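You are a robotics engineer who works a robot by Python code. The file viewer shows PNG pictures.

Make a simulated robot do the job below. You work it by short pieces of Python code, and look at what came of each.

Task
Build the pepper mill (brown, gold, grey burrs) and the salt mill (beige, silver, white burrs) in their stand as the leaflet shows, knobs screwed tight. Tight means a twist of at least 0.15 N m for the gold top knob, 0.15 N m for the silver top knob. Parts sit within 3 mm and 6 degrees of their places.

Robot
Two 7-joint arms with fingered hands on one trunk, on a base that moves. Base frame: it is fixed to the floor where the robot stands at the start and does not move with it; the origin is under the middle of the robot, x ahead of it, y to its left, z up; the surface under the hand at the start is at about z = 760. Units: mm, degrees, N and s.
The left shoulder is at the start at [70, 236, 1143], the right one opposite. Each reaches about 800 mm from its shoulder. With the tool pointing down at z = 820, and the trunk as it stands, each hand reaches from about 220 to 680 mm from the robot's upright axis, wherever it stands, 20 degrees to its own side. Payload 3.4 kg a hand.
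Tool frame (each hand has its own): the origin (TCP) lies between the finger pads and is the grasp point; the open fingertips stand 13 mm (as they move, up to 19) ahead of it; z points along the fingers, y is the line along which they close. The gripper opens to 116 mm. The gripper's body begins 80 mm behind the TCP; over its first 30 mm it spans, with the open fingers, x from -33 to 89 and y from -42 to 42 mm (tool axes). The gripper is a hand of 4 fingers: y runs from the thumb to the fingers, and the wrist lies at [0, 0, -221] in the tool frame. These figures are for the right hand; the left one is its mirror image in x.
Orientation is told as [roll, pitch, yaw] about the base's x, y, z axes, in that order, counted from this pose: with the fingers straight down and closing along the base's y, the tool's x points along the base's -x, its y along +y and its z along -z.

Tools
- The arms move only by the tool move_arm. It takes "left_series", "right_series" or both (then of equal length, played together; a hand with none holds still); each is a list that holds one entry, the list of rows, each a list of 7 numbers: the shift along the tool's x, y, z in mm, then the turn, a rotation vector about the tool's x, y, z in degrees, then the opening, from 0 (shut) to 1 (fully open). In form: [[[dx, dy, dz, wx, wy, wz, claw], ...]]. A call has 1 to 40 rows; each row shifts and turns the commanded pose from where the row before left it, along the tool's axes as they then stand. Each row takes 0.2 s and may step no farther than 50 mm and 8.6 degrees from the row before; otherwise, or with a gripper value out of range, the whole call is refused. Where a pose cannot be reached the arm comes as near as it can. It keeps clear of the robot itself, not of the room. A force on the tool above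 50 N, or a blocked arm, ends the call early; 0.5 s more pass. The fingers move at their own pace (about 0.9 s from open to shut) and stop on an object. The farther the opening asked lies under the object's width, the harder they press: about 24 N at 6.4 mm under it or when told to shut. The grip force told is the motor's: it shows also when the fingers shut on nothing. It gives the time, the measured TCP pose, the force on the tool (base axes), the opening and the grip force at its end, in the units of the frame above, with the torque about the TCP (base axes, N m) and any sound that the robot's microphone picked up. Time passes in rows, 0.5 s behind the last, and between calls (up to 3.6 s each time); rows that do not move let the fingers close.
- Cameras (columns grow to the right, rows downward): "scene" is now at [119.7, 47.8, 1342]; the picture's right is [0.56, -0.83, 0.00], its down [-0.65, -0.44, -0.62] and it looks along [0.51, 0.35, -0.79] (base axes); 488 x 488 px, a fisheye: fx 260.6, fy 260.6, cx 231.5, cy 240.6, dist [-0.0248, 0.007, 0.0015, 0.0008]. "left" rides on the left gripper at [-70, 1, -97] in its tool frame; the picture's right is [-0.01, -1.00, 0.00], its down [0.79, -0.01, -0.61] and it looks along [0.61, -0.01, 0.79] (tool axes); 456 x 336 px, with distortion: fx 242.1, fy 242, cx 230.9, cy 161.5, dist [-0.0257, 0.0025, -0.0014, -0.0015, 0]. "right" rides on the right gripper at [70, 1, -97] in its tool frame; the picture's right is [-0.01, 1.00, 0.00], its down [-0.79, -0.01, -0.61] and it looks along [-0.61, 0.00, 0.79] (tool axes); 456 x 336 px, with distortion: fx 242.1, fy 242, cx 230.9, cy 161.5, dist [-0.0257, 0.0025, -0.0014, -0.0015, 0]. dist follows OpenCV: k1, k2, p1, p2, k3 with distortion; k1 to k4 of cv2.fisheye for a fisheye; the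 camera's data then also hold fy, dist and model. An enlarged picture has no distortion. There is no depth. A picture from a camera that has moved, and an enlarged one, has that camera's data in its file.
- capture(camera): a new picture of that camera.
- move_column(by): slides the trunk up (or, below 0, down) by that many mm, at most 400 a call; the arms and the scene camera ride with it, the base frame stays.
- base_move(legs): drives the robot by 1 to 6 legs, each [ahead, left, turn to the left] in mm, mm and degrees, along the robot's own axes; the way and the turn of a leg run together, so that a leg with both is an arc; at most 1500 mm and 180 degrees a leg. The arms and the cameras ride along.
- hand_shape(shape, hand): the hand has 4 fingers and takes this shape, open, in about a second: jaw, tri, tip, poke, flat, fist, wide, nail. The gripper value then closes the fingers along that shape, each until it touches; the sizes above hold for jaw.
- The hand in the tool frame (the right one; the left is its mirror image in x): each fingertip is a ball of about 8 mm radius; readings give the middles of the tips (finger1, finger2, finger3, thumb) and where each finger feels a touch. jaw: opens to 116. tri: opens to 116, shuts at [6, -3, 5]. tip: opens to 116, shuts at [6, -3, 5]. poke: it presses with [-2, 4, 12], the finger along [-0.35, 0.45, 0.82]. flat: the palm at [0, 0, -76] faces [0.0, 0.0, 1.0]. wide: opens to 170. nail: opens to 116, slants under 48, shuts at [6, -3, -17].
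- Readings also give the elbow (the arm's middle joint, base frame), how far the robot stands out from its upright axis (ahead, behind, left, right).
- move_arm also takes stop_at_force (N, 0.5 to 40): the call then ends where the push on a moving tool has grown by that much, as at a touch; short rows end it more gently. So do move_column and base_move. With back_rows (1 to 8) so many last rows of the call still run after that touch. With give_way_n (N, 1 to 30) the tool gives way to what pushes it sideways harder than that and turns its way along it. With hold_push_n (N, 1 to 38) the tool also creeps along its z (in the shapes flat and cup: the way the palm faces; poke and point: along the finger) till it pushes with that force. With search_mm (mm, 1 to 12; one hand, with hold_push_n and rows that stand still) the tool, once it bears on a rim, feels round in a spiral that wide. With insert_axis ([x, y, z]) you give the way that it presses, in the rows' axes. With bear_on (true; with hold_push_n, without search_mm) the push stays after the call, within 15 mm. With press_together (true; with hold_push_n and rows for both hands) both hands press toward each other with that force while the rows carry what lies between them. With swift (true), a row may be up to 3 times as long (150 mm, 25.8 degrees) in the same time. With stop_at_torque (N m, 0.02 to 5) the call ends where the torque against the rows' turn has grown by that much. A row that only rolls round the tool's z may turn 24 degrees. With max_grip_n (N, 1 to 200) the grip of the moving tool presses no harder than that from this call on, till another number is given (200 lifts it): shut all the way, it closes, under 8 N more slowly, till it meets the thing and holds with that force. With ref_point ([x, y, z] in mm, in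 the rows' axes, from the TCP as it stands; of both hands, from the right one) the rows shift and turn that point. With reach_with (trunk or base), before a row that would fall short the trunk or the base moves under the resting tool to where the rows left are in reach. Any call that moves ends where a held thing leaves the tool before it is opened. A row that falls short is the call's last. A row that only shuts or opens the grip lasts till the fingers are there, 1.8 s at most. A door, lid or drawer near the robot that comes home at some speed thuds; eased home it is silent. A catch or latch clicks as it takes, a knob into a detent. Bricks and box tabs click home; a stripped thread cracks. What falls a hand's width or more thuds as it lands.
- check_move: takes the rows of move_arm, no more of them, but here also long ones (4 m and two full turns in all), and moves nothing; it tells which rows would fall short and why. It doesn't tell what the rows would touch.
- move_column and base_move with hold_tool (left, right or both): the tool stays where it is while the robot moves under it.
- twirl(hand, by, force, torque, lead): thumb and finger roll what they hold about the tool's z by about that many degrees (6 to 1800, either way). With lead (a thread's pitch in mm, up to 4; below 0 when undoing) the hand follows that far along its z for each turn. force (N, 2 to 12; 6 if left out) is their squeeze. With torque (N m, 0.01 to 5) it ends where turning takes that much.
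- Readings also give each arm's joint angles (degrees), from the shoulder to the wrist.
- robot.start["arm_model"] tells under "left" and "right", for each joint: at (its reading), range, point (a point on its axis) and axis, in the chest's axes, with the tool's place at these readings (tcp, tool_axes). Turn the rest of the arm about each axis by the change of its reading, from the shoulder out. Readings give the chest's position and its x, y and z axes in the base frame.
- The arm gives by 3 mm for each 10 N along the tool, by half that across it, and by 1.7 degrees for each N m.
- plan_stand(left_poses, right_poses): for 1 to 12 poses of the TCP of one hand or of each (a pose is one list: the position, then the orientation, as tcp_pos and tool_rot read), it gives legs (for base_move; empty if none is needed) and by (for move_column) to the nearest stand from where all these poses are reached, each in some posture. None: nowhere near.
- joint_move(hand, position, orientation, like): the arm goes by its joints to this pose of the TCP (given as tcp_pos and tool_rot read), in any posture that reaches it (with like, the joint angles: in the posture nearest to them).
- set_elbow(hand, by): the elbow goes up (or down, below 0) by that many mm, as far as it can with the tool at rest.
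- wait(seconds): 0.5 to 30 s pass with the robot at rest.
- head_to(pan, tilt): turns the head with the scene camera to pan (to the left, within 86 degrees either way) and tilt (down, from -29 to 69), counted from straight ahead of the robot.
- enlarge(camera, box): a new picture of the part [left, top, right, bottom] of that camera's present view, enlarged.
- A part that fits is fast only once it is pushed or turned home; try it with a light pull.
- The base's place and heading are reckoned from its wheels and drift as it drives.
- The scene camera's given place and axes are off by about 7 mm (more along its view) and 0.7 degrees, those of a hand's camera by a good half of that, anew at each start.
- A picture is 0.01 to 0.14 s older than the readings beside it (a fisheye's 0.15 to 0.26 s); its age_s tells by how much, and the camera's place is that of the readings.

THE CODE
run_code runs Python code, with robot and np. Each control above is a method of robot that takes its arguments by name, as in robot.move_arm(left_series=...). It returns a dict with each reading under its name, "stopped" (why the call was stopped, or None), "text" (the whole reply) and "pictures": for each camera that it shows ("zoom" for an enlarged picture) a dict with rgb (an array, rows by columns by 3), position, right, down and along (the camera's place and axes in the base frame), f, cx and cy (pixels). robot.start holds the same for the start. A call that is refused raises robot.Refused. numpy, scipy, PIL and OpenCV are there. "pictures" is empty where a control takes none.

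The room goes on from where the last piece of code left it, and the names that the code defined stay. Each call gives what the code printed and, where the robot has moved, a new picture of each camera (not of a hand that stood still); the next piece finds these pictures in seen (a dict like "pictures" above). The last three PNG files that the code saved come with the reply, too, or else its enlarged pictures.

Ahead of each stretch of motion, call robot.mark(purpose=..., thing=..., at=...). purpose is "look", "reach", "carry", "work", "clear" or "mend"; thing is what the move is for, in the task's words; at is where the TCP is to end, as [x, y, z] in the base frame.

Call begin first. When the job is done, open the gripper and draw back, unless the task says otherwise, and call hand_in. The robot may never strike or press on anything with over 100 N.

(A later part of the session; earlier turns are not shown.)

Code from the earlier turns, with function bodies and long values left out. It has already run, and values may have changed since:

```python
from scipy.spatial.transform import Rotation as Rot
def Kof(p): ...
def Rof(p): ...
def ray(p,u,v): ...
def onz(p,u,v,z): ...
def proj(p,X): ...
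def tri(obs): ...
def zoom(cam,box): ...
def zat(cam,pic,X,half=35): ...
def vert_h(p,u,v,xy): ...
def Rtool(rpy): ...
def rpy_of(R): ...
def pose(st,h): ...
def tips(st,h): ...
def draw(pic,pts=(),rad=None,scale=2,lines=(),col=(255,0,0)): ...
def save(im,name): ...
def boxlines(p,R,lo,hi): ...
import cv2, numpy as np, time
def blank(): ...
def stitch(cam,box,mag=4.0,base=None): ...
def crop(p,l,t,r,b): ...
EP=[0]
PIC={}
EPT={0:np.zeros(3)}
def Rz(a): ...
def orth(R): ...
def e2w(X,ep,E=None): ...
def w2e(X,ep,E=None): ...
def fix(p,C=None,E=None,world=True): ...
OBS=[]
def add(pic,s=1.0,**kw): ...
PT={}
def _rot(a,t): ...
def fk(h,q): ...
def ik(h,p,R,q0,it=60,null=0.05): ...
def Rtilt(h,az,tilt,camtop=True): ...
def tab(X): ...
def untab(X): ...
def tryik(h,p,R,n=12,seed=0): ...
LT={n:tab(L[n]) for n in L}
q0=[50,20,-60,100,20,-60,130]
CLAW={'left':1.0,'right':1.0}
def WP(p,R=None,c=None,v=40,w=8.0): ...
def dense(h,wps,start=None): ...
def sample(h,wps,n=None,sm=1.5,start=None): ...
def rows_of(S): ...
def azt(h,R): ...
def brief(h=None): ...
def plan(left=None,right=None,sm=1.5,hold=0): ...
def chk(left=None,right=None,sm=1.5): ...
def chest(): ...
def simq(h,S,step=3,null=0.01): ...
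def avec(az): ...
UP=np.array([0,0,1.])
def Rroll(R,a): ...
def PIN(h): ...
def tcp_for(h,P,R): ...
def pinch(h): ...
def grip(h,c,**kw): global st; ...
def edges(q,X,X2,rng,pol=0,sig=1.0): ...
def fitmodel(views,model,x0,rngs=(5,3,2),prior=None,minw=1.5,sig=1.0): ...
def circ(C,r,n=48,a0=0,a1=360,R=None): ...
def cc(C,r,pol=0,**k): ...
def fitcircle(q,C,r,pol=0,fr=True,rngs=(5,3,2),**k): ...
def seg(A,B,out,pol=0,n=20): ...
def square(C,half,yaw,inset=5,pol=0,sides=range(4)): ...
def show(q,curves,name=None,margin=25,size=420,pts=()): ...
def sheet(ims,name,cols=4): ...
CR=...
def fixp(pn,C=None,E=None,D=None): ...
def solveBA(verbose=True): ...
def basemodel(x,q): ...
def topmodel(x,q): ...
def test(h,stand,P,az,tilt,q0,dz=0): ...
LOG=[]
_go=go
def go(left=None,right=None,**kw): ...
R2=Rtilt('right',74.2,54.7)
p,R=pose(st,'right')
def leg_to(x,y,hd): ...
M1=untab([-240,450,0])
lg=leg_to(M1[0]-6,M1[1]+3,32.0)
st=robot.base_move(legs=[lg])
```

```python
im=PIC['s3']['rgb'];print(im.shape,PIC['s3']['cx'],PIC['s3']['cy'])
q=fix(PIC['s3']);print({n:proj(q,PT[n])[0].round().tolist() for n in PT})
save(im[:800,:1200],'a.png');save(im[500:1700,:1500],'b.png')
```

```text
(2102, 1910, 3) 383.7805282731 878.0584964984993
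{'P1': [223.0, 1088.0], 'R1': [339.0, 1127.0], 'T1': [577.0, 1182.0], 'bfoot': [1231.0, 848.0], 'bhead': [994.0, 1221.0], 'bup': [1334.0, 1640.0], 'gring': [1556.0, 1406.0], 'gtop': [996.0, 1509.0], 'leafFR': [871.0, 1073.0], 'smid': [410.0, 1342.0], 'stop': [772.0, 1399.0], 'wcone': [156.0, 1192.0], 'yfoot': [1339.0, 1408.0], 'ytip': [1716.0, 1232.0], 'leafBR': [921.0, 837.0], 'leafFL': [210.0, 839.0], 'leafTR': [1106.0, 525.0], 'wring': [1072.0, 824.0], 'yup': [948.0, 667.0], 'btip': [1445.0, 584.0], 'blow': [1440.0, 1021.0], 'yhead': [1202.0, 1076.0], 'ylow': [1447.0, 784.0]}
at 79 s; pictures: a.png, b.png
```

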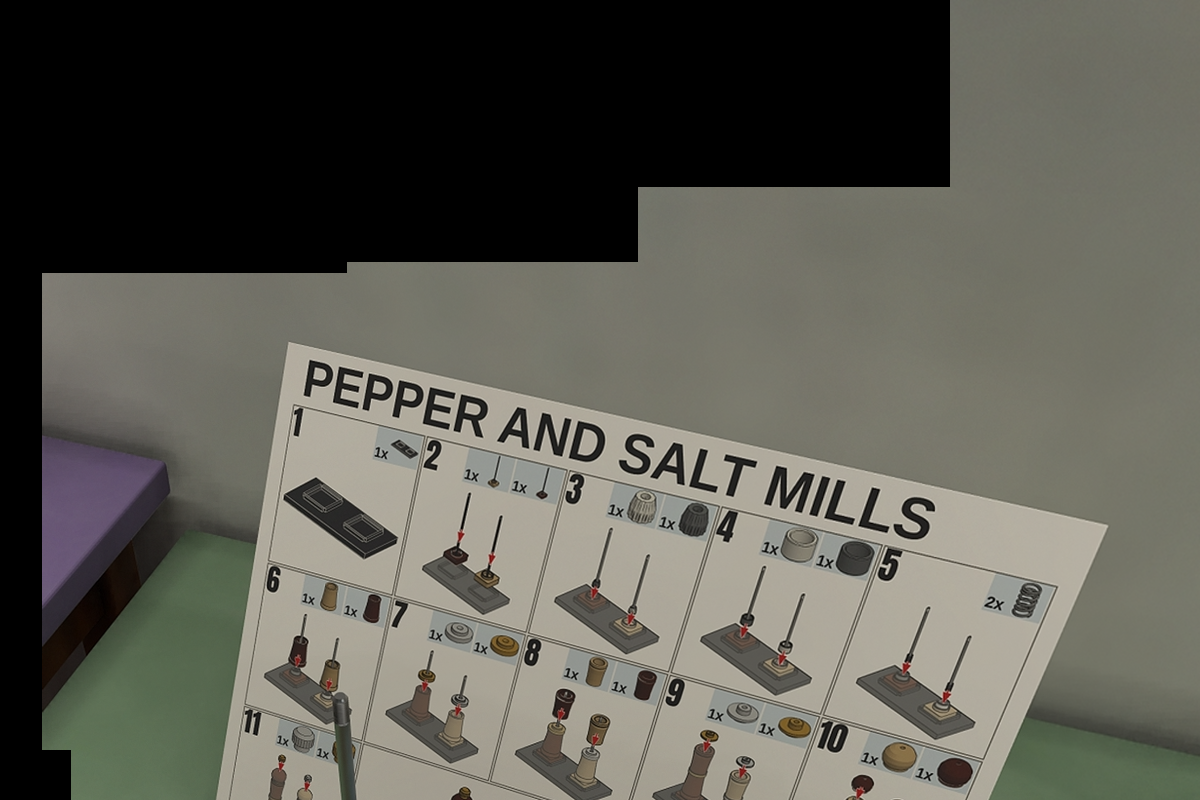

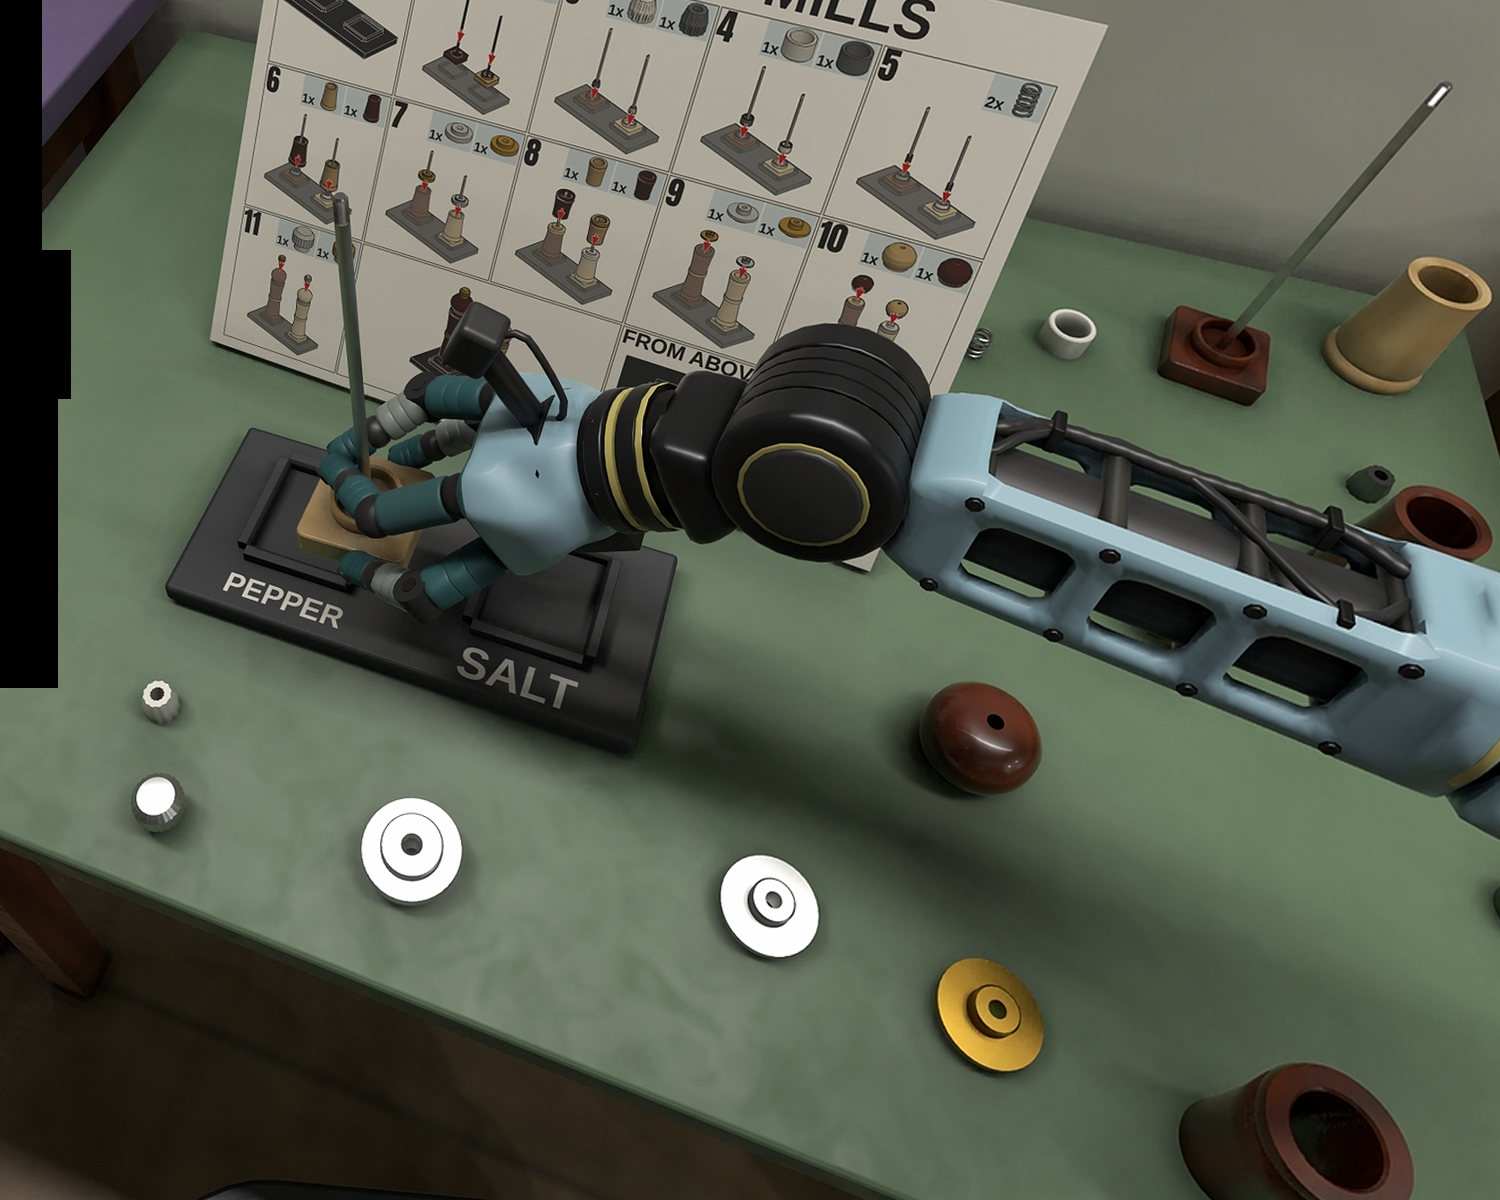

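```python
CR.update(wcone=(3.47,1),smid=(5.1,1),stop=(3.7,1),gtop=(3.72,1),bhead=(3.85,1),yhead=(3.8,1),bup=(15.9,1),yup=(15.7,1),blow=(15.8,1),ylow=(15.8,1),gring=(11.3,1),wring=(11.1,1),gcone=(3.47,1))
def auto(pn,names,rngs=(9,4,2),guess={}):
    q=fix(PIC[pn]);ims=[]
    for n in names:
        C0=PT[n] if n not in guess else onz(q,*guess[n],PT[n][2])
        C,r_,e=fitcircle(q,C0,*CR[n],fr=False,rngs=rngs);C,r_,e=fitcircle(q,C,*CR[n],rngs=(2,2))
        good=e[1]>0.75 and abs(r_-CR[n][0])<0.1*CR[n][0]
        if good: OBS[:]=[o for o in OBS if (o[0],o[1])!=(pn,n)];OBS.append((pn,n,*proj(q,C)[0],0.6))
        print(pn,n,(C-PT[n])[:2],'r %.2f'%r_,good,end=' | ');ims.append(show(q,[circ(C,r_,24)],size=120,margin=8))
    print();return ims
PT['gcone']=onz(fix(PIC['s3']),1380,975,PT['wcone'][2])
ims=auto('s3',['wcone','smid','stop','gtop','bhead','bup','wring','ylow','blow','gcone'])+auto('r12',['wcone'])+auto('l1',['wcone','smid'])
add('s3',s=1.5,P1=(222,1090),R1=(339,1129),T1=(579,1183),leafTR=(1108,525),leafFL=(210,839),btip=(1445,586))
OBS[:]=[o for o in OBS if o[1] not in('yfoot','bfoot') and (o[0],o[1])!=('s1','R1')]
P=solveBA();print({n:P[n].round(1).tolist() for n in P});sheet(ims,'a.png',7)
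```

```text
s3 wcone [-0.49 -0.93] r 3.49 True | s3 smid [-0.24 -0.84] r 5.04 True | s3 stop [-0.11 -0.49] r 3.70 True | s3 gtop [ 0.13 -0.42] r 3.72 True | s3 bhead [ 0.1  -0.68] r 3.88 True | s3 bup [ 0.48 -0.39] r 15.71 True | s3 wring [-0.09 -0.31] r 10.99 True | s3 ylow [ 0.41 -0.4 ] r 15.51 True | s3 blow [ 0.17 -0.52] r 15.60 True | s3 gcone [ 0.39 -0.32] r 3.38 True | 
r12 wcone [ 0.49 -3.51] r 3.35 True | 
l1 wcone [ 0.89 -2.05] r 3.50 True | l1 smid [ 0.57 -1.81] r 5.10 True | 
s0 [ 0.05  0.06 -0.03 -0.    0.01  0.02] {}
l0 [ 0.05 -0.11 -0.13  0.06  0.01  0.01] {}
r0 [-0.03 -0.12 -0.71 -0.02  0.03 -0.09] {}
s1 [-0.12  0.03 -0.05  0.01 -0.06 -0.04] {}
r2 [-0.16  0.03  0.35  0.03 -0.05 -0.01] {}
s2 [-0.09 -0.17  0.06  0.01 -0.    0.02] {'ytip': (-0.9, -3.9)}
r1 [-0.04  0.02  0.01 -0.   -0.01  0.  ] {}
r8 [ 0.15  0.5   0.21 -0.09  0.03  0.04] {}
s3 [ 0.16  0.06  0.02 -0.02  0.04  0.  ] {}
r12 [ 0.09 -0.4  -0.03  0.08  0.02  0.04] {}
l1 [-0.03  0.09  0.1  -0.06 -0.   -0.02] {}
scene [-2.68 -9.34  3.94  0.84  0.29  0.49] +- [0.78 0.91 1.13 0.08 0.07 0.09]
left [ 1.75 -1.82 -8.35 -0.    0.09 -0.14] +- [1.23 1.94 1.1  0.26 0.12 0.12]
right [ 1.1  -0.95 -1.75  0.08  0.58 -0.24] +- [0.41 0.39 1.16 0.08 0.09 0.12]
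ep 1 [-0.76  2.65 -0.07]
{'P1': [302.7, 635.9, 774.6], 'R1': [322.9, 571.1, 774.6], 'T1': [372.6, 453.6, 774.6], 'bhead': [467.4, 279.3, 796.1], 'blow': [684.9, 140.9, 832.7], 'btip': [813.5, 245.8, 977.4], 'bup': [364.2, 127.7, 824.7], 'gring': [548.0, 41.4, 776.2], 'gtop': [352.3, 230.7, 776.2], 'leafBR': [718.2, 400.9, 764.0], 'leafFL': [437.5, 769.7, 764.0], 'leafFR': [532.5, 357.8, 764.0], 'leafTR': [680.2, 393.6, 1024.0], 'smid': [255.0, 474.3, 778.0], 'stop': [335.3, 327.7, 776.2], 'wcone': [238.1, 623.4, 774.1], 'wring': [774.1, 326.6, 776.2], 'yhead': [612.4, 219.1, 796.1], 'ylow': [875.6, 163.1, 832.7], 'ytip': [485.8, 125.2, 977.4], 'yup': [809.0, 440.3, 824.7]}
at 79 s; pictures: a.png
```

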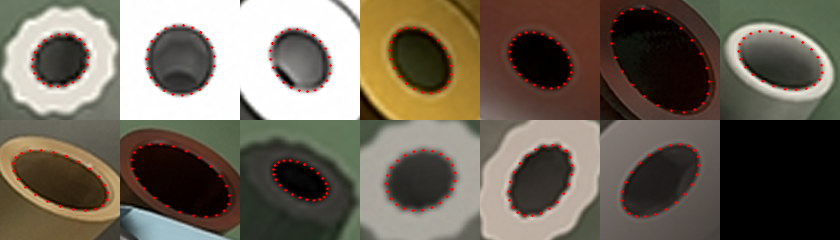

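```python
def cropat(q,X,half,size=500):
    u,v=proj(q,X)[0];z=(np.asarray(X)-q['position'])@q['along'];hw=half*q['f']/z;s=size/(2*hw)
    M=np.array([[s,0,size/2-s*u],[0,s,size/2-s*v]]);o=dict(q);o['rgb']=cv2.warpAffine(q['rgb'],M,(size,size),flags=cv2.INTER_CUBIC);o['f']=q['f']*s;o['cx']=q['cx']*s+M[0,2];o['cy']=q['cy']*s+M[1,2];return o
def bright(im,g=0.6): return (255*(im/255.)**g).astype(np.uint8)
SP=untab(LT['saltP']);PPK=untab(LT['pepP'])
CRP={k:cropat(fixp(k),X,50,520) for k,X in (('s0',SP),('s3',SP),('r12',SP),('l0',PPK))}
sheet([np.clip(c['rgb']*2.5,0,255).astype(np.uint8) for c in CRP.values()],'a.png',2)
```

```text
at 79 s; pictures: a.png
```

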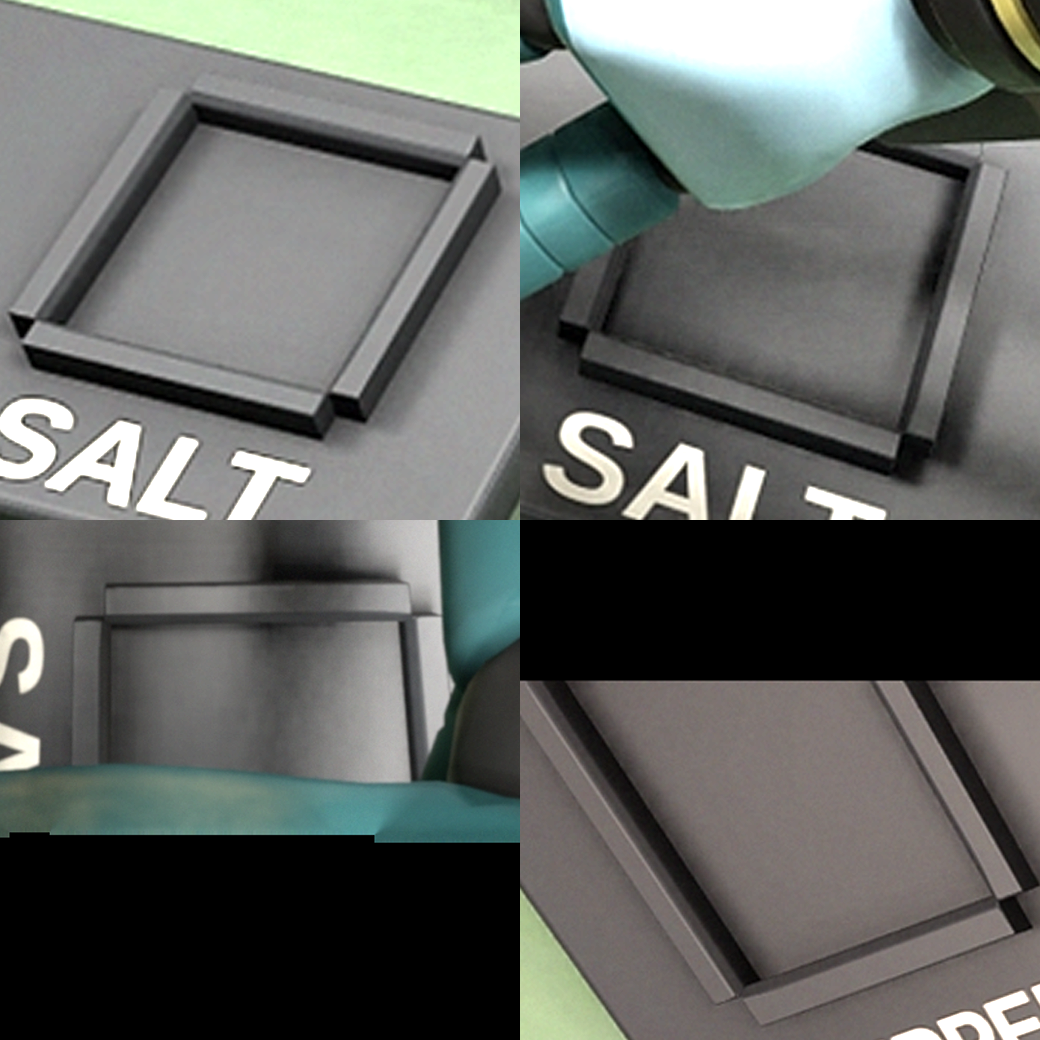

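```python
a=CRP
FL=tri([(a['s0'],36,320),(a['s3'],69,331),(a['r12'],104,95)]);BL=tri([(a['s0'],192,92),(a['r12'],414,95)]);FR=tri([(a['s0'],333,391),(a['s3'],383,432)]);BR=tri([(a['s0'],471,160),(a['s3'],460,163)])
print(FL,BL,FR,BR)
def pockmodel(x,q):
    cx,cy,yaw,half,zt,pitch,ho,zo=x;o=[]
    for C in ([cx,cy,0],np.array([cx,cy,0])+pitch*avec(yaw+90)):
        for k in range(4):
            av=avec(yaw+90*k);front=(q['position'][:2]-np.array(C[:2])-av[:2]*half)@av[:2]>0
            o+=square(np.array(C)+zt*UP,half,yaw,3,0,[k]) if not front else square(np.array(C)+zo*UP,ho,yaw,9,0,[k])
    return o
c0=(FL[0]+BL[0]+FR[0]+BR[0])/4
V=[fixp(k) for k in ('s0','s1','s3','l0','r12')]
for q in V: q['rgb']=np.clip(q['rgb']*2.5,0,255).astype(np.uint8)
xp,e=fitmodel(V,pockmodel,[c0[0],c0[1],16.5,29.5,c0[2],131,35,c0[2]-0.7],(3,2,1.5));print(xp,e)
sheet([show(q,pockmodel(xp,q),size=560) for q in (V[0],V[2],V[3],V[4])],'a.png',2)
```

```text
(array([367.41, 516.71, 781.09]), array([0.23, 0.41, 0.37])) (array([425.86, 534.08, 780.76]), array([0.23, 0.23])) (array([385.84, 458.85, 780.63]), array([0.39, 0.39])) (array([442.97, 475.94, 780.93]), array([0.09, 0.09]))
[406.08 498.37  16.99  30.64 776.2  130.64  37.41 781.78] (0.28631096065292017, 0.7889060092449923)
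at 79 s; pictures: a.png
```

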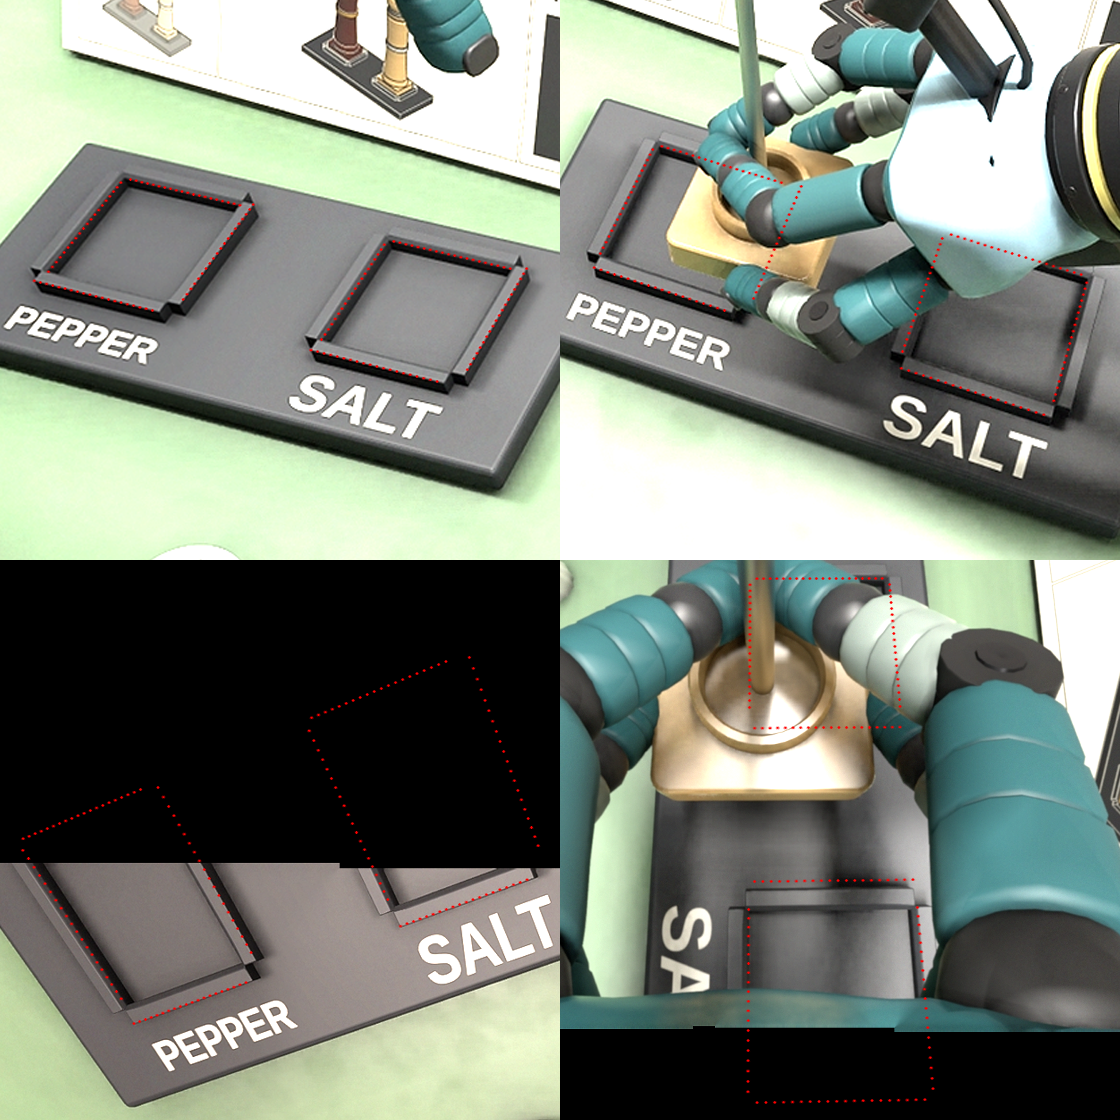

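```python
SALT=np.array([405.5,496.4,0]);SYAW=16.7;PEP=SALT+130.5*avec(SYAW+90)
def W2(X): return w2e(X,EP[0])
def pinchW(h): return e2w(pinch(h),EP[0])
def goW(h,P,az,tilt,c=None,v=40,w=8.):   # waypoint for the pinch point, world coordinates
    R=Rtilt(h,az-EPT[EP[0]][2],tilt);return WP(tcp_for(h,W2(P),R),R,c,v,w)
def inhand_base(pn,h='right'):
    q=fix(PIC[pn]);pp=pinchW(h);az=azt(h,pose(st,h)[1])[0]+EPT[EP[0]][2];c=pp+6.5*avec(az)
    def m(x,q):
        cx,cy,yaw,half,zt,zc,ri=x;a=avec(yaw);b=avec(yaw+90);C=np.array([cx,cy,zt-0.5])
        return [seg(C+s*b*(half-0.2)-a*22,C+s*b*(half-0.2)-a*14,s*b,0,10) for s in (1,-1)]+[cc([cx,cy,zc],ri,0,a0=yaw+180-85,a1=yaw+180+85)]+square([cx,cy,zt],half-1.3,yaw,6,0,[2])
    x,e=fitmodel([q],m,[c[0],c[1],az,27.9,pp[2]+5.8,pp[2]+14.4,15.6],(8,4,2),prior=np.array([9,9,3,.3,.3,.3,.3]))
    print(x,e,'rel',(np.r_[x[:2],x[4]]-pp)@Rz(az),x[2]-az);return x,show(q,m(x,q)),(np.r_[x[:2],x[4]]-pp)@Rz(az)
x,im,rel=inhand_base('r12');save(im,'a.png')
azp=SYAW+90;Gp=SALT-Rz(azp)@np.r_[rel[:2],0]
robot.mark(purpose='carry',thing='beige base with shaft',at=list(W2(Gp)+803*UP))
go(right=[goW('right',Gp+825*UP,azp,54.8,v=25),goW('right',Gp+799*UP,azp,54.8,v=10)]);print(pinchW('right')-Gp)
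```

```text
[356.21 576.38 106.99  27.92 851.49 860.85  15.49] (0.17164692944479185, 0.9659090909090909) rel [ 6.47 -0.49  5.08] 0.5224509390578191
right [404.6 493.9 817.3] az,tilt,roll [106.65  54.7   -0.12] F [-0.4, 0.6, -0.4] T [-0.01, 0.02, 0.01] gap 14.5 grip 13.7 q [44, 55, -72, 108, 95, -31, 46] elb [406.8, 30.0, 1020.8]
t 81.5 stopped: None ['right_touch: [-, [-19.0, 26.3, 5.3], [-19.0, -29.7, 4.2], -]', "right joints allow a turn about the tool's z of: [130.0, -210.0]"]
[ -0.5   -0.64 798.9 ]
at 82 s; pictures: scene, right, a.png
```

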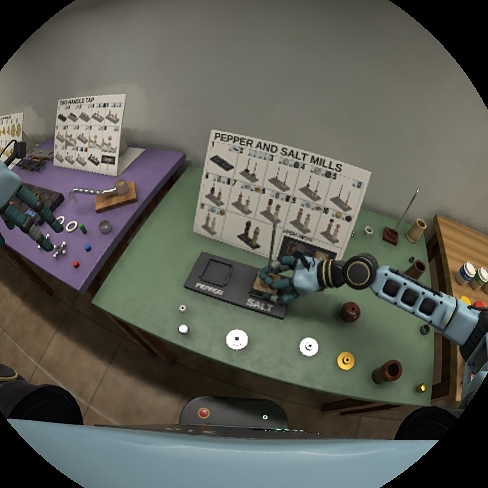

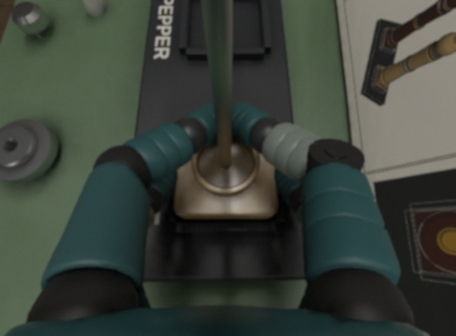

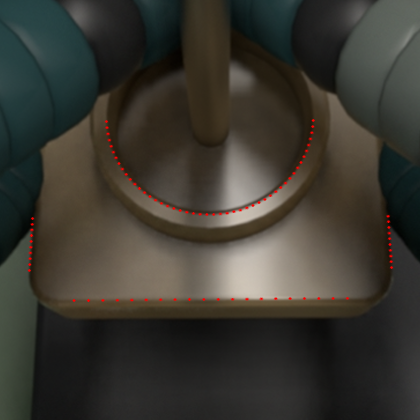

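```python
def look(cam,X,half,name=None):
    """one enlarged picture round a world point; half in mm"""
    base=seen.get(cam) if False else robot.capture(camera=cam)['pictures'][cam]
    b=dict(base);b['cam']=cam;b['ep']=EP[0];q=fix(b);u,v=proj(q,X)[0];d=np.linalg.norm(np.asarray(X)-q['position'])
    H,W=base['rgb'].shape[:2];hv=max(half*base['f']/d,H/12);hu=hv*W/H
    u=min(max(u,hu),W-hu);v=min(max(v,hv),H-hv)
    z=zoom(cam,[u-hu,v-hv,u+hu,v+hv]);z['cam']=cam;z['ep']=EP[0]
    if name: PIC[name]=z
    return fix(z)
a=look('scene',SALT+785*UP,55);b=look('right',SALT+785*UP-10*avec(azp),32)
ims=[]
for q in (a,b):
    q=dict(q);q['rgb']=bright(q['rgb'])
    ims.append(show(q,square(SALT+780.9*UP,30.15,SYAW,0),size=600,margin=60))
sheet(ims,'a.png')
```

```text
at 85 s; pictures: a.png
```

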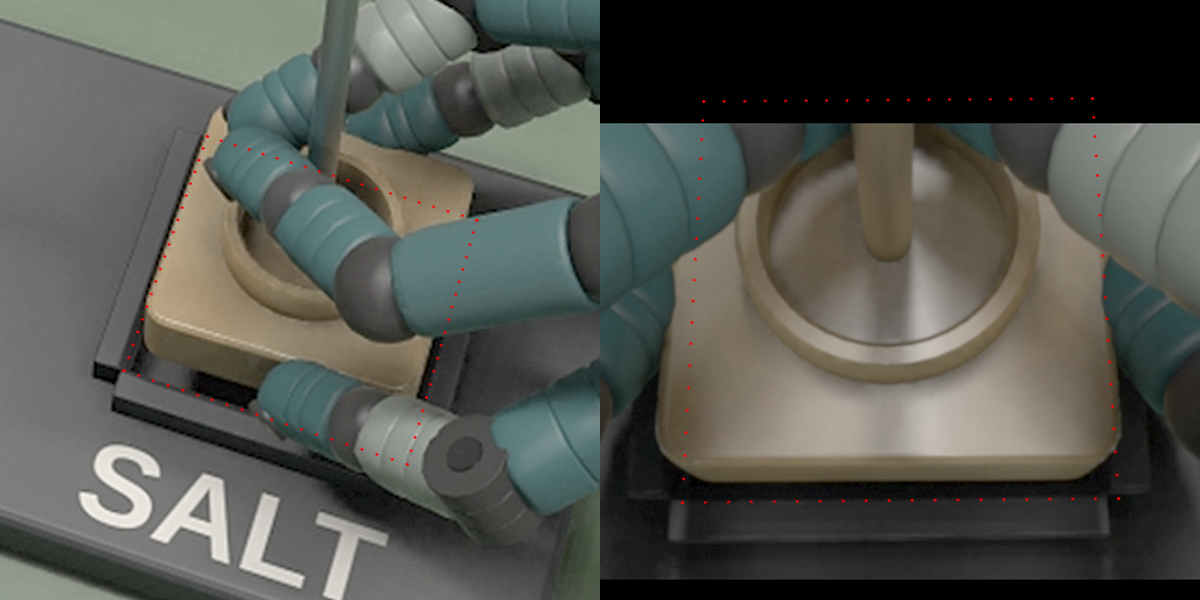

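```python
G2=pinchW('right')+1.0*avec(azp)+0.9*avec(azp+90);G2[2]=0
go(right=[goW('right',G2+794*UP,azp-0.3,54.8,v=2.5),goW('right',G2+783*UP,azp-0.3,54.8,v=1.5)],sm=0,stop_at_force=2.5);print(pinchW('right')-G2)
a=look('scene',SALT+785*UP,55);b=look('right',SALT+785*UP-10*avec(azp),32)
sheet([show(dict(q,rgb=bright(q['rgb'])),square(SALT+780.9*UP,30.15,SYAW,0),size=600,margin=60) for q in (a,b)],'a.png')
```

```text
right [404.1 494.  809.7] az,tilt,roll [106.68  55.4    0.06] F [0.2, 0.2, 2.6] T [-0.04, 0.05, 0.02] gap 14.5 grip 14.1 q [43, 54, -72, 107, 96, -30, 43] elb [406.9, 32.0, 1015.4]
t 89.2 stopped: stopped in row 7 (right hand): the force on the tool changed by as much as was asked; the commanded pose now lies on the row's line, as far along as the tool got ['right_touch: [-, [-19.1, 27.4, 5.1], [-19.0, -30.0, 6.1], -]', "right joints allow a turn about the tool's z of: [130.0, -210.0]", "stopped in row 7 (right hand): the force on the tool changed by as much as was asked; the commanded pose now lies on the row's line, as far along as the tool got"]
[  0.66  -0.36 791.22]
at 91 s; pictures: scene, right, a.png
```

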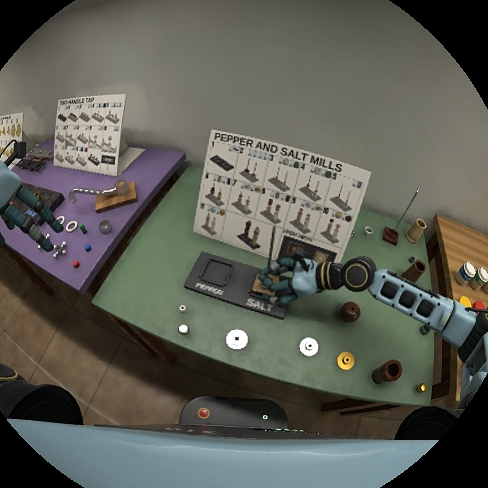

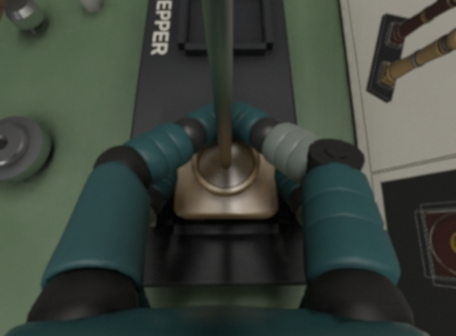

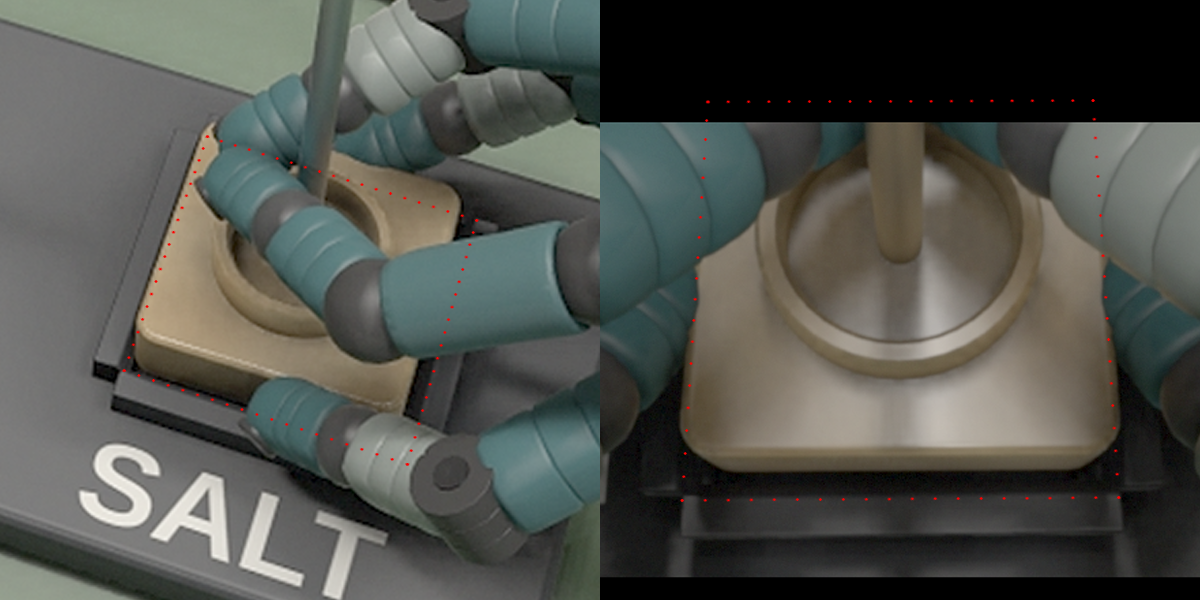

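```python
p,R=pose(st,'right')
go(right=[WP(p-1.5*avec(azp)+[0,0,0.5],v=1.5),WP(p-1.5*avec(azp)-[0,0,7],v=1.2)],sm=0,stop_at_force=2.5,hold=2);print(pinchW('right')-G2)
a=look('scene',SALT+785*UP,55);b=look('right',SALT+785*UP-10*avec(azp),32)
sheet([show(dict(q,rgb=bright(q['rgb'])),square(SALT+780.9*UP,30.15,SYAW,0),size=600,margin=60) for q in (a,b)],'a.png')
```

```text
right [403.3 494.7 811.3] az,tilt,roll [106.39  55.3    0.28] F [0.1, 0.1, -0.3] T [-0.01, -0.01, 0.0] gap 14.5 grip 13.6 q [43, 54, -72, 107, 96, -30, 44] elb [401.5, 27.7, 1018.1]
t 94.8 stopped: stopped in row 5 (right hand): the force on the tool changed by as much as was asked; the commanded pose now lies on the row's line, as far along as the tool got ['right_touch: [-, [-18.6, 28.6, 4.7], [-18.3, -27.8, 4.1], -]', "right joints allow a turn about the tool's z of: [130.0, -210.0]", "stopped in row 5 (right hand): the force on the tool changed by as much as was asked; the commanded pose now lies on the row's line, as far along as the tool got"]
[ -0.08   0.33 792.83]
at 97 s; pictures: scene, a.png
```

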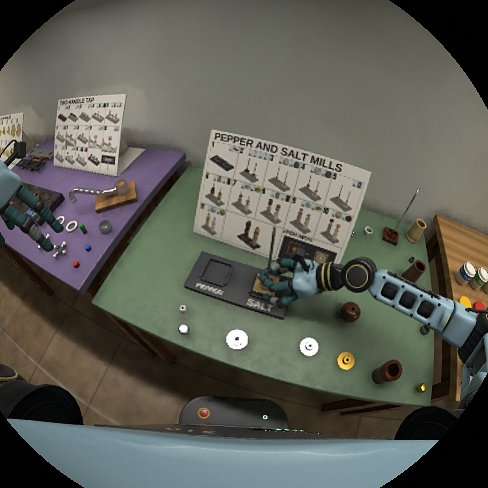

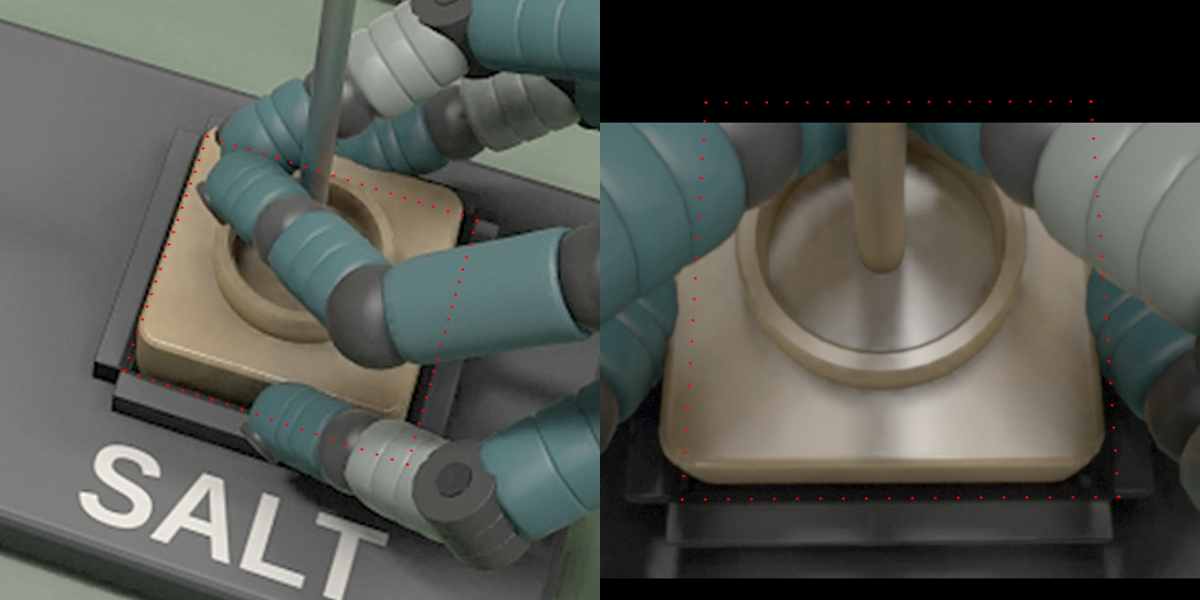

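```python
for h,pre,w,post,qq,stp in LOG:
    k=w[-1];Rt=k['R'] if k['R'] is not None else pre[0][1]
    print(h,post[0]-k['p'],np.degrees(Rot.from_matrix(post[1]@Rt.T).as_rotvec()),bool(stp))
p,R=pose(st,'right');c=robot.capture(camera='right')['pictures']['right']
print('cam in tool',(c['position']-p)@R,R.T@Rof(c))
for i in range(3):
    r=robot.wait(seconds=0.5) if False else robot.capture(camera='right')
    print(r['pictures']['right']['position'],r.get('right_tcp_pos'),r.get('clock'))
cc_,Rc=chest();f=fk('right',st['right_joint angles']);print('fk',Rc@f[0]+cc_-p,np.degrees(Rot.from_matrix(Rc@f[1]@R.T).as_rotvec()))
print(st['right_mean force'] if 'right_mean force' in st else None)
```

```text
right [-0.28 -2.44 -2.5 ] [-0.01 -0.42 -0.27] False
right [-0.45 -0.59 -0.11] [-0.13  0.08 -0.21] False
right [ 0.67 -0.56  8.29] [0.59 0.12 0.25] True
right [-1.23  2.14  8.6 ] [-0.03 -0.25 -0.13] True
cam in tool [ 68.98   1.02 -98.7 ] [[-0.01 -0.8  -0.61]
 [ 1.   -0.01 -0.01]
 [ 0.   -0.61  0.8 ]]
[415.7 454.7 924.2] None None
[415.7 454.7 924.2] None None
[415.7 454.7 924.2] None None
fk [-1.78 -2.64  0.23] [ 0.15 -0.03  0.07]
None
at 100 s; pictures: none, as the robot has not moved
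```

```python
robot.mark(purpose='clear',thing='beige base with shaft',at=list(pose(st,'right')[0]))
grip('right',0.55)
a=look('scene',SALT+785*UP,55);b=look('right',SALT+785*UP,40)
sheet([show(dict(q,rgb=bright(q['rgb'])),square(SALT+780.9*UP,30.15,SYAW,0),size=600,margin=60) for q in (a,b)],'a.png')
```

```text
right [402.9 495.  811.4] az,tilt,roll [106.46  55.3    0.11] F [-0.5, 0.5, -0.2] T [0.03, 0.0, 0.02] gap 63.6 grip 0.0 q [43, 54, -72, 107, 96, -30, 43] elb [402.7, 27.2, 1019.1]
t 101.7 stopped: None ["right joints allow a turn about the tool's z of: [130.0, -210.0]"]
[[19.3, 39.2, 3.9], [-19.1, 41.2, 4.8], [-19.1, -39.9, 5.1], [19.3, -40.5, 4.5]]
at 102 s; pictures: scene, right, a.png
```

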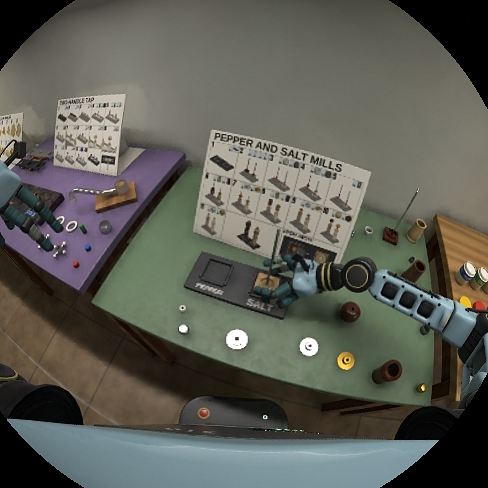

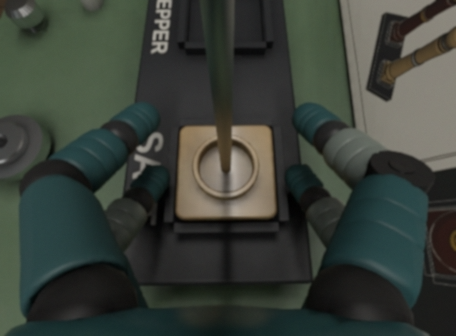

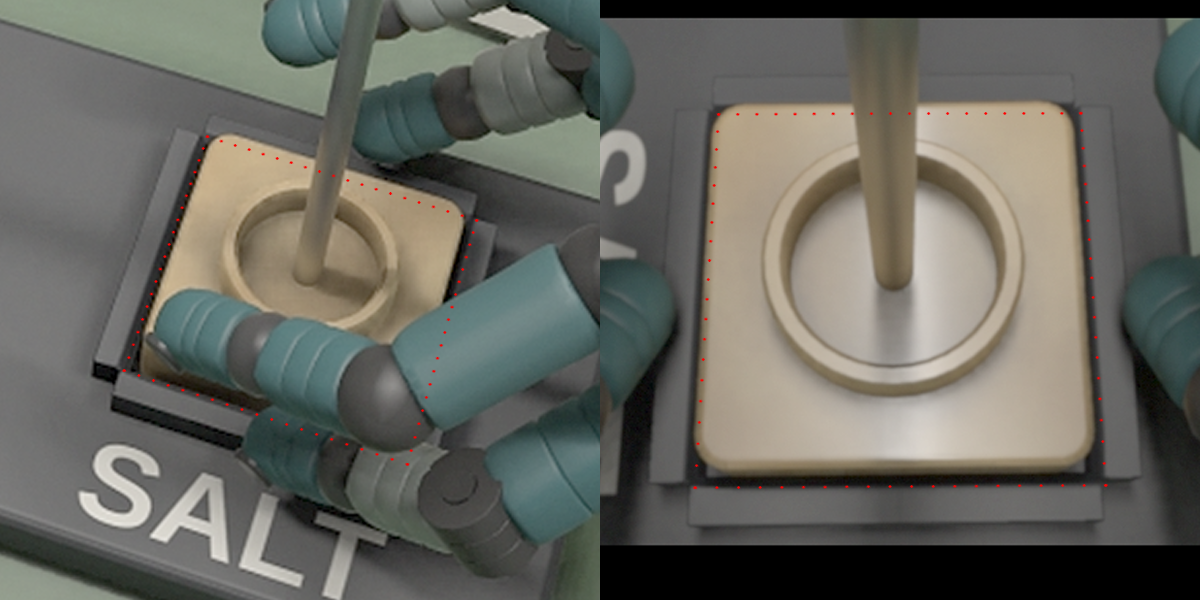

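```python
print(st['pictures'].keys())
lib7='''
EST={h:pose(st,h) for h in ('left','right')}
LOG=[];MNT={'left':[],'right':[]}
def blend(A,B,g):
    return A[0]+g*(B[0]-A[0]),A[1]@Rot.from_rotvec(g*Rot.from_matrix(A[1].T@B[1]).as_rotvec()).as_matrix()
def note_mount():
    for h in ('left','right'):
        c=st['pictures'].get(h)
        if c is not None:
            p,R=pose(st,h);MNT[h].append(((c['position']-p)@R,R.T@orth(Rof(c))))
def plan(left=None,right=None,sm=1.5,hold=0):
    W={h:w for h,w in (('left',left),('right',right)) if w}
    n=max(len(sample(h,w,sm=sm,start=EST[h]))-1 for h,w in W.items())
    S={h:sample(h,w,n,sm,start=EST[h]) for h,w in W.items()}
    for h in S: S[h]+= [S[h][-1]]*hold
    return S
def go(left=None,right=None,sm=1.5,hold=0,quiet=False,gain=None,**kw):
    global st
    S=plan(left,right,sm,hold);RW={h:rows_of(S[h]) for h in S};n=len(list(RW.values())[0])
    for i in range(0,n,40):
        st=robot.move_arm(**{h+'_series':[RW[h][i:i+40]] for h in RW},**kw)
        if st['stopped']: break
    note_mount()
    for h in S:
        m=pose(st,h);CLAW[h]=S[h][-1][2];tgt=S[h][-1][:2]
        if st['stopped']:
            ts,D=dense(h,{'left':left,'right':right}[h],EST[h]);g=np.linspace(0,ts[-1],2000);A=np.array([np.interp(g,ts,D[:,i]) for i in range(8)]).T
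            cost=np.linalg.norm(A[:,:3]-m[0],axis=1)+2*np.degrees((Rot.from_quat(A[:,3:7]).inv()*Rot.from_matrix(m[1])).magnitude())
            a=A[cost.argmin()];tgt=(a[:3],Rot.from_quat(a[3:7]).as_matrix());CLAW[h]=float(np.clip(a[7],0,1))
        dp=m[0]-tgt[0];dr=np.degrees(Rot.from_matrix(m[1]@tgt[1].T).as_rotvec());dist=np.linalg.norm(tgt[0]-EST[h][0])
        LOG.append((h,EST[h],tgt,m,st[h+'_joint angles'],bool(st['stopped'])))
        g_=gain if gain is not None else (0.5 if dist>120 else 0.25)
        if np.linalg.norm(dp)>5 or np.linalg.norm(dr)>1.5: g_=1.0;print('!! off target')
        EST[h]=blend(tgt,m,g_)
        if not quiet: print(h,'meas-cmd',dp,dr)
    if not quiet: brief(list(S)[0] if len(S)==1 else None)
    return st
def pinch(h): return EST[h][0]+EST[h][1]@PIN(h)
def pinchW(h): return e2w(pinch(h),EP[0])
def rel(h,d,c=None,v=10,w=8.,daz=0,dtilt=0):   # waypoint: pinch moved by d (world axes) from the present one
    p,R=EST[h];R2=Rz(daz)@R
    if dtilt: R2=Rot.from_rotvec(np.radians(dtilt)*np.cross(R2[:,2],UP)/np.linalg.norm(np.cross(R2[:,2],UP))).as_matrix()@R2
    return WP(p+R@PIN(h)+np.asarray(d,float)@Rz(EPT[EP[0]][2])-R2@PIN(h),R2,c,v,w)
def grip(h,c,**kw):
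    global st
    st=robot.move_arm(**{h+'_series':[[[0,0,0,0,0,0,c]]]},**kw);CLAW[h]=c;brief(h);print(st[h+'_fingertips'])
'''
exec(lib7);note_mount();print(MNT)
V=[fixp(k) for k in ('s0','s2','s3','r0')]
for q in V: q['rgb']=bright(q['rgb'])
def basemodel2(x,q):
    cx,cy,yaw=x;o=[]
    for k in range(4):
        a=avec(yaw+90*k);front=(q['position'][:2]-[cx,cy]-a[:2]*28)@a[:2]>0
        o+=square([cx,cy,760.7 if front else 775.8],27.7,yaw,6,0,[k])
    return o+[cc([cx,cy,785],15.6,0)]
xb,e=fitmodel(V,basemodel2,[813.5,245.5,0],(6,3,2));print(xb,e)
sheet([show(q,basemodel2(xb,q),size=330) for q in V],'a.png')
```

```text
dict_keys([])
{'left': [], 'right': []}
[811.67 244.92   8.31] (0.6526938552371222, 0.659919028340081)
at 102 s; pictures: a.png
```

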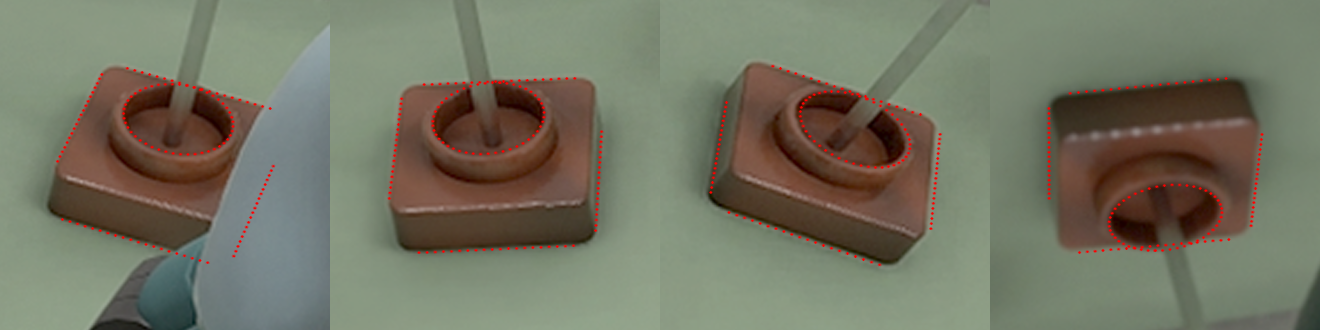

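```python
def TW(w,u,z): return untab([w,u,z])
C=np.array([811.7,244.9,0]);azb=8.3;G=C-6.5*avec(azb)
w=[rel('right',-20*avec(azp)+[0,0,20],0.6,v=15),goW('right',TW(200,420,855),100,55,v=35),goW('right',TW(240,250,880),50,55),goW('right',TW(390,190,860),15,55),goW('right',G-22*avec(azb)+805*UP,azb,55,0.62,v=30)]
S=chk(right=w);simq('right',S['right'],4)
```

```text
21 rows: every row is in reach
right fingertips at the last pose, as now bent (base frame): [[811.0, 202.0, 837.0], [791.0, 198.0, 805.0], [779.0, 278.0, 805.0], [800.0, 281.0, 837.0]]
0 [403, 495, 811] [43, 54, -72, 107, 95, -30, 44] err 0 elb [404, 30, 1015]
4 [416, 437, 853] [42, 68, -68, 118, 101, -30, 44] err 0 elb [391, -27, 1056]
8 [464, 335, 884] [36, 96, -68, 134, 80, -10, 79] err 0 elb [337, -98, 1151]
12 [533, 249, 896] [77, 108, -108, 139, 19, -22, 149] err 0 elb [277, -128, 1147]
16 [677, 235, 877] [72, 83, -97, 116, 15, -47, 170] err 26 elb [373, -67, 1121]
20 [782, 240, 828] [48, 62, -67, 84, 17, -43, 166] err 0 elb [406, -1, 1050]
21 [791, 240, 823] [47, 60, -65, 80, 17, -42, 165] err 0 elb [408, 7, 1044]
at 102 s; pictures: scene
```

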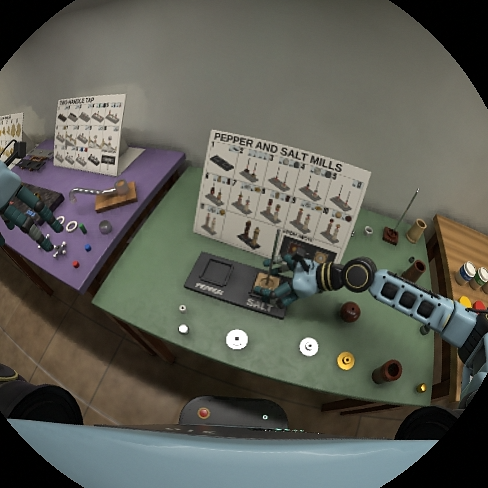

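```python
w=[rel('right',-20*avec(azp)+[0,0,20],0.6,v=15),goW('right',TW(205,420,855),100,55,v=35),goW('right',TW(275,245,875),58,55),goW('right',TW(410,185,860),25,55),goW('right',G-22*avec(azb)+805*UP,azb,55,0.62,v=30)]
S=chk(right=w)
robot.mark(purpose='reach',thing='brown base with shaft',at=list(W2(G)+790*UP))
go(right=w);print(MNT)
def snap(cam,box,mag,name):
    p=stitch(cam,box,mag)
    if cam!='scene': p['est']=EST[cam];p['read']=pose(st,cam)
    PIC[name]=p;return fix(p)
q=snap('right',[20,0,436,250],3,'r13');save(q['rgb'],'a.png')
```

```text
19 rows: every row is in reach
right fingertips at the last pose, as now bent (base frame): [[811.0, 202.0, 838.0], [791.0, 198.0, 806.0], [779.0, 278.0, 806.0], [800.0, 281.0, 837.0]]
right meas-cmd [-0.19 -0.61  0.67] [-0.21 -0.13  0.2 ]
right [790.5 239.5 824.1] az,tilt,roll [ 8.41 55.1   0.23] F [-0.1, 1.0, 0.8] T [0.02, 0.0, 0.0] gap 69.9 grip 0.0 q [58, 63, -81, 81, 17, -40, 173] elb [418.2, 8.5, 1066.1]
t 106.7 stopped: None ["right joints allow a turn about the tool's z of: [120.0, -360.0]"]
{'left': [], 'right': []}
at 107 s; pictures: scene, right, a.png
```

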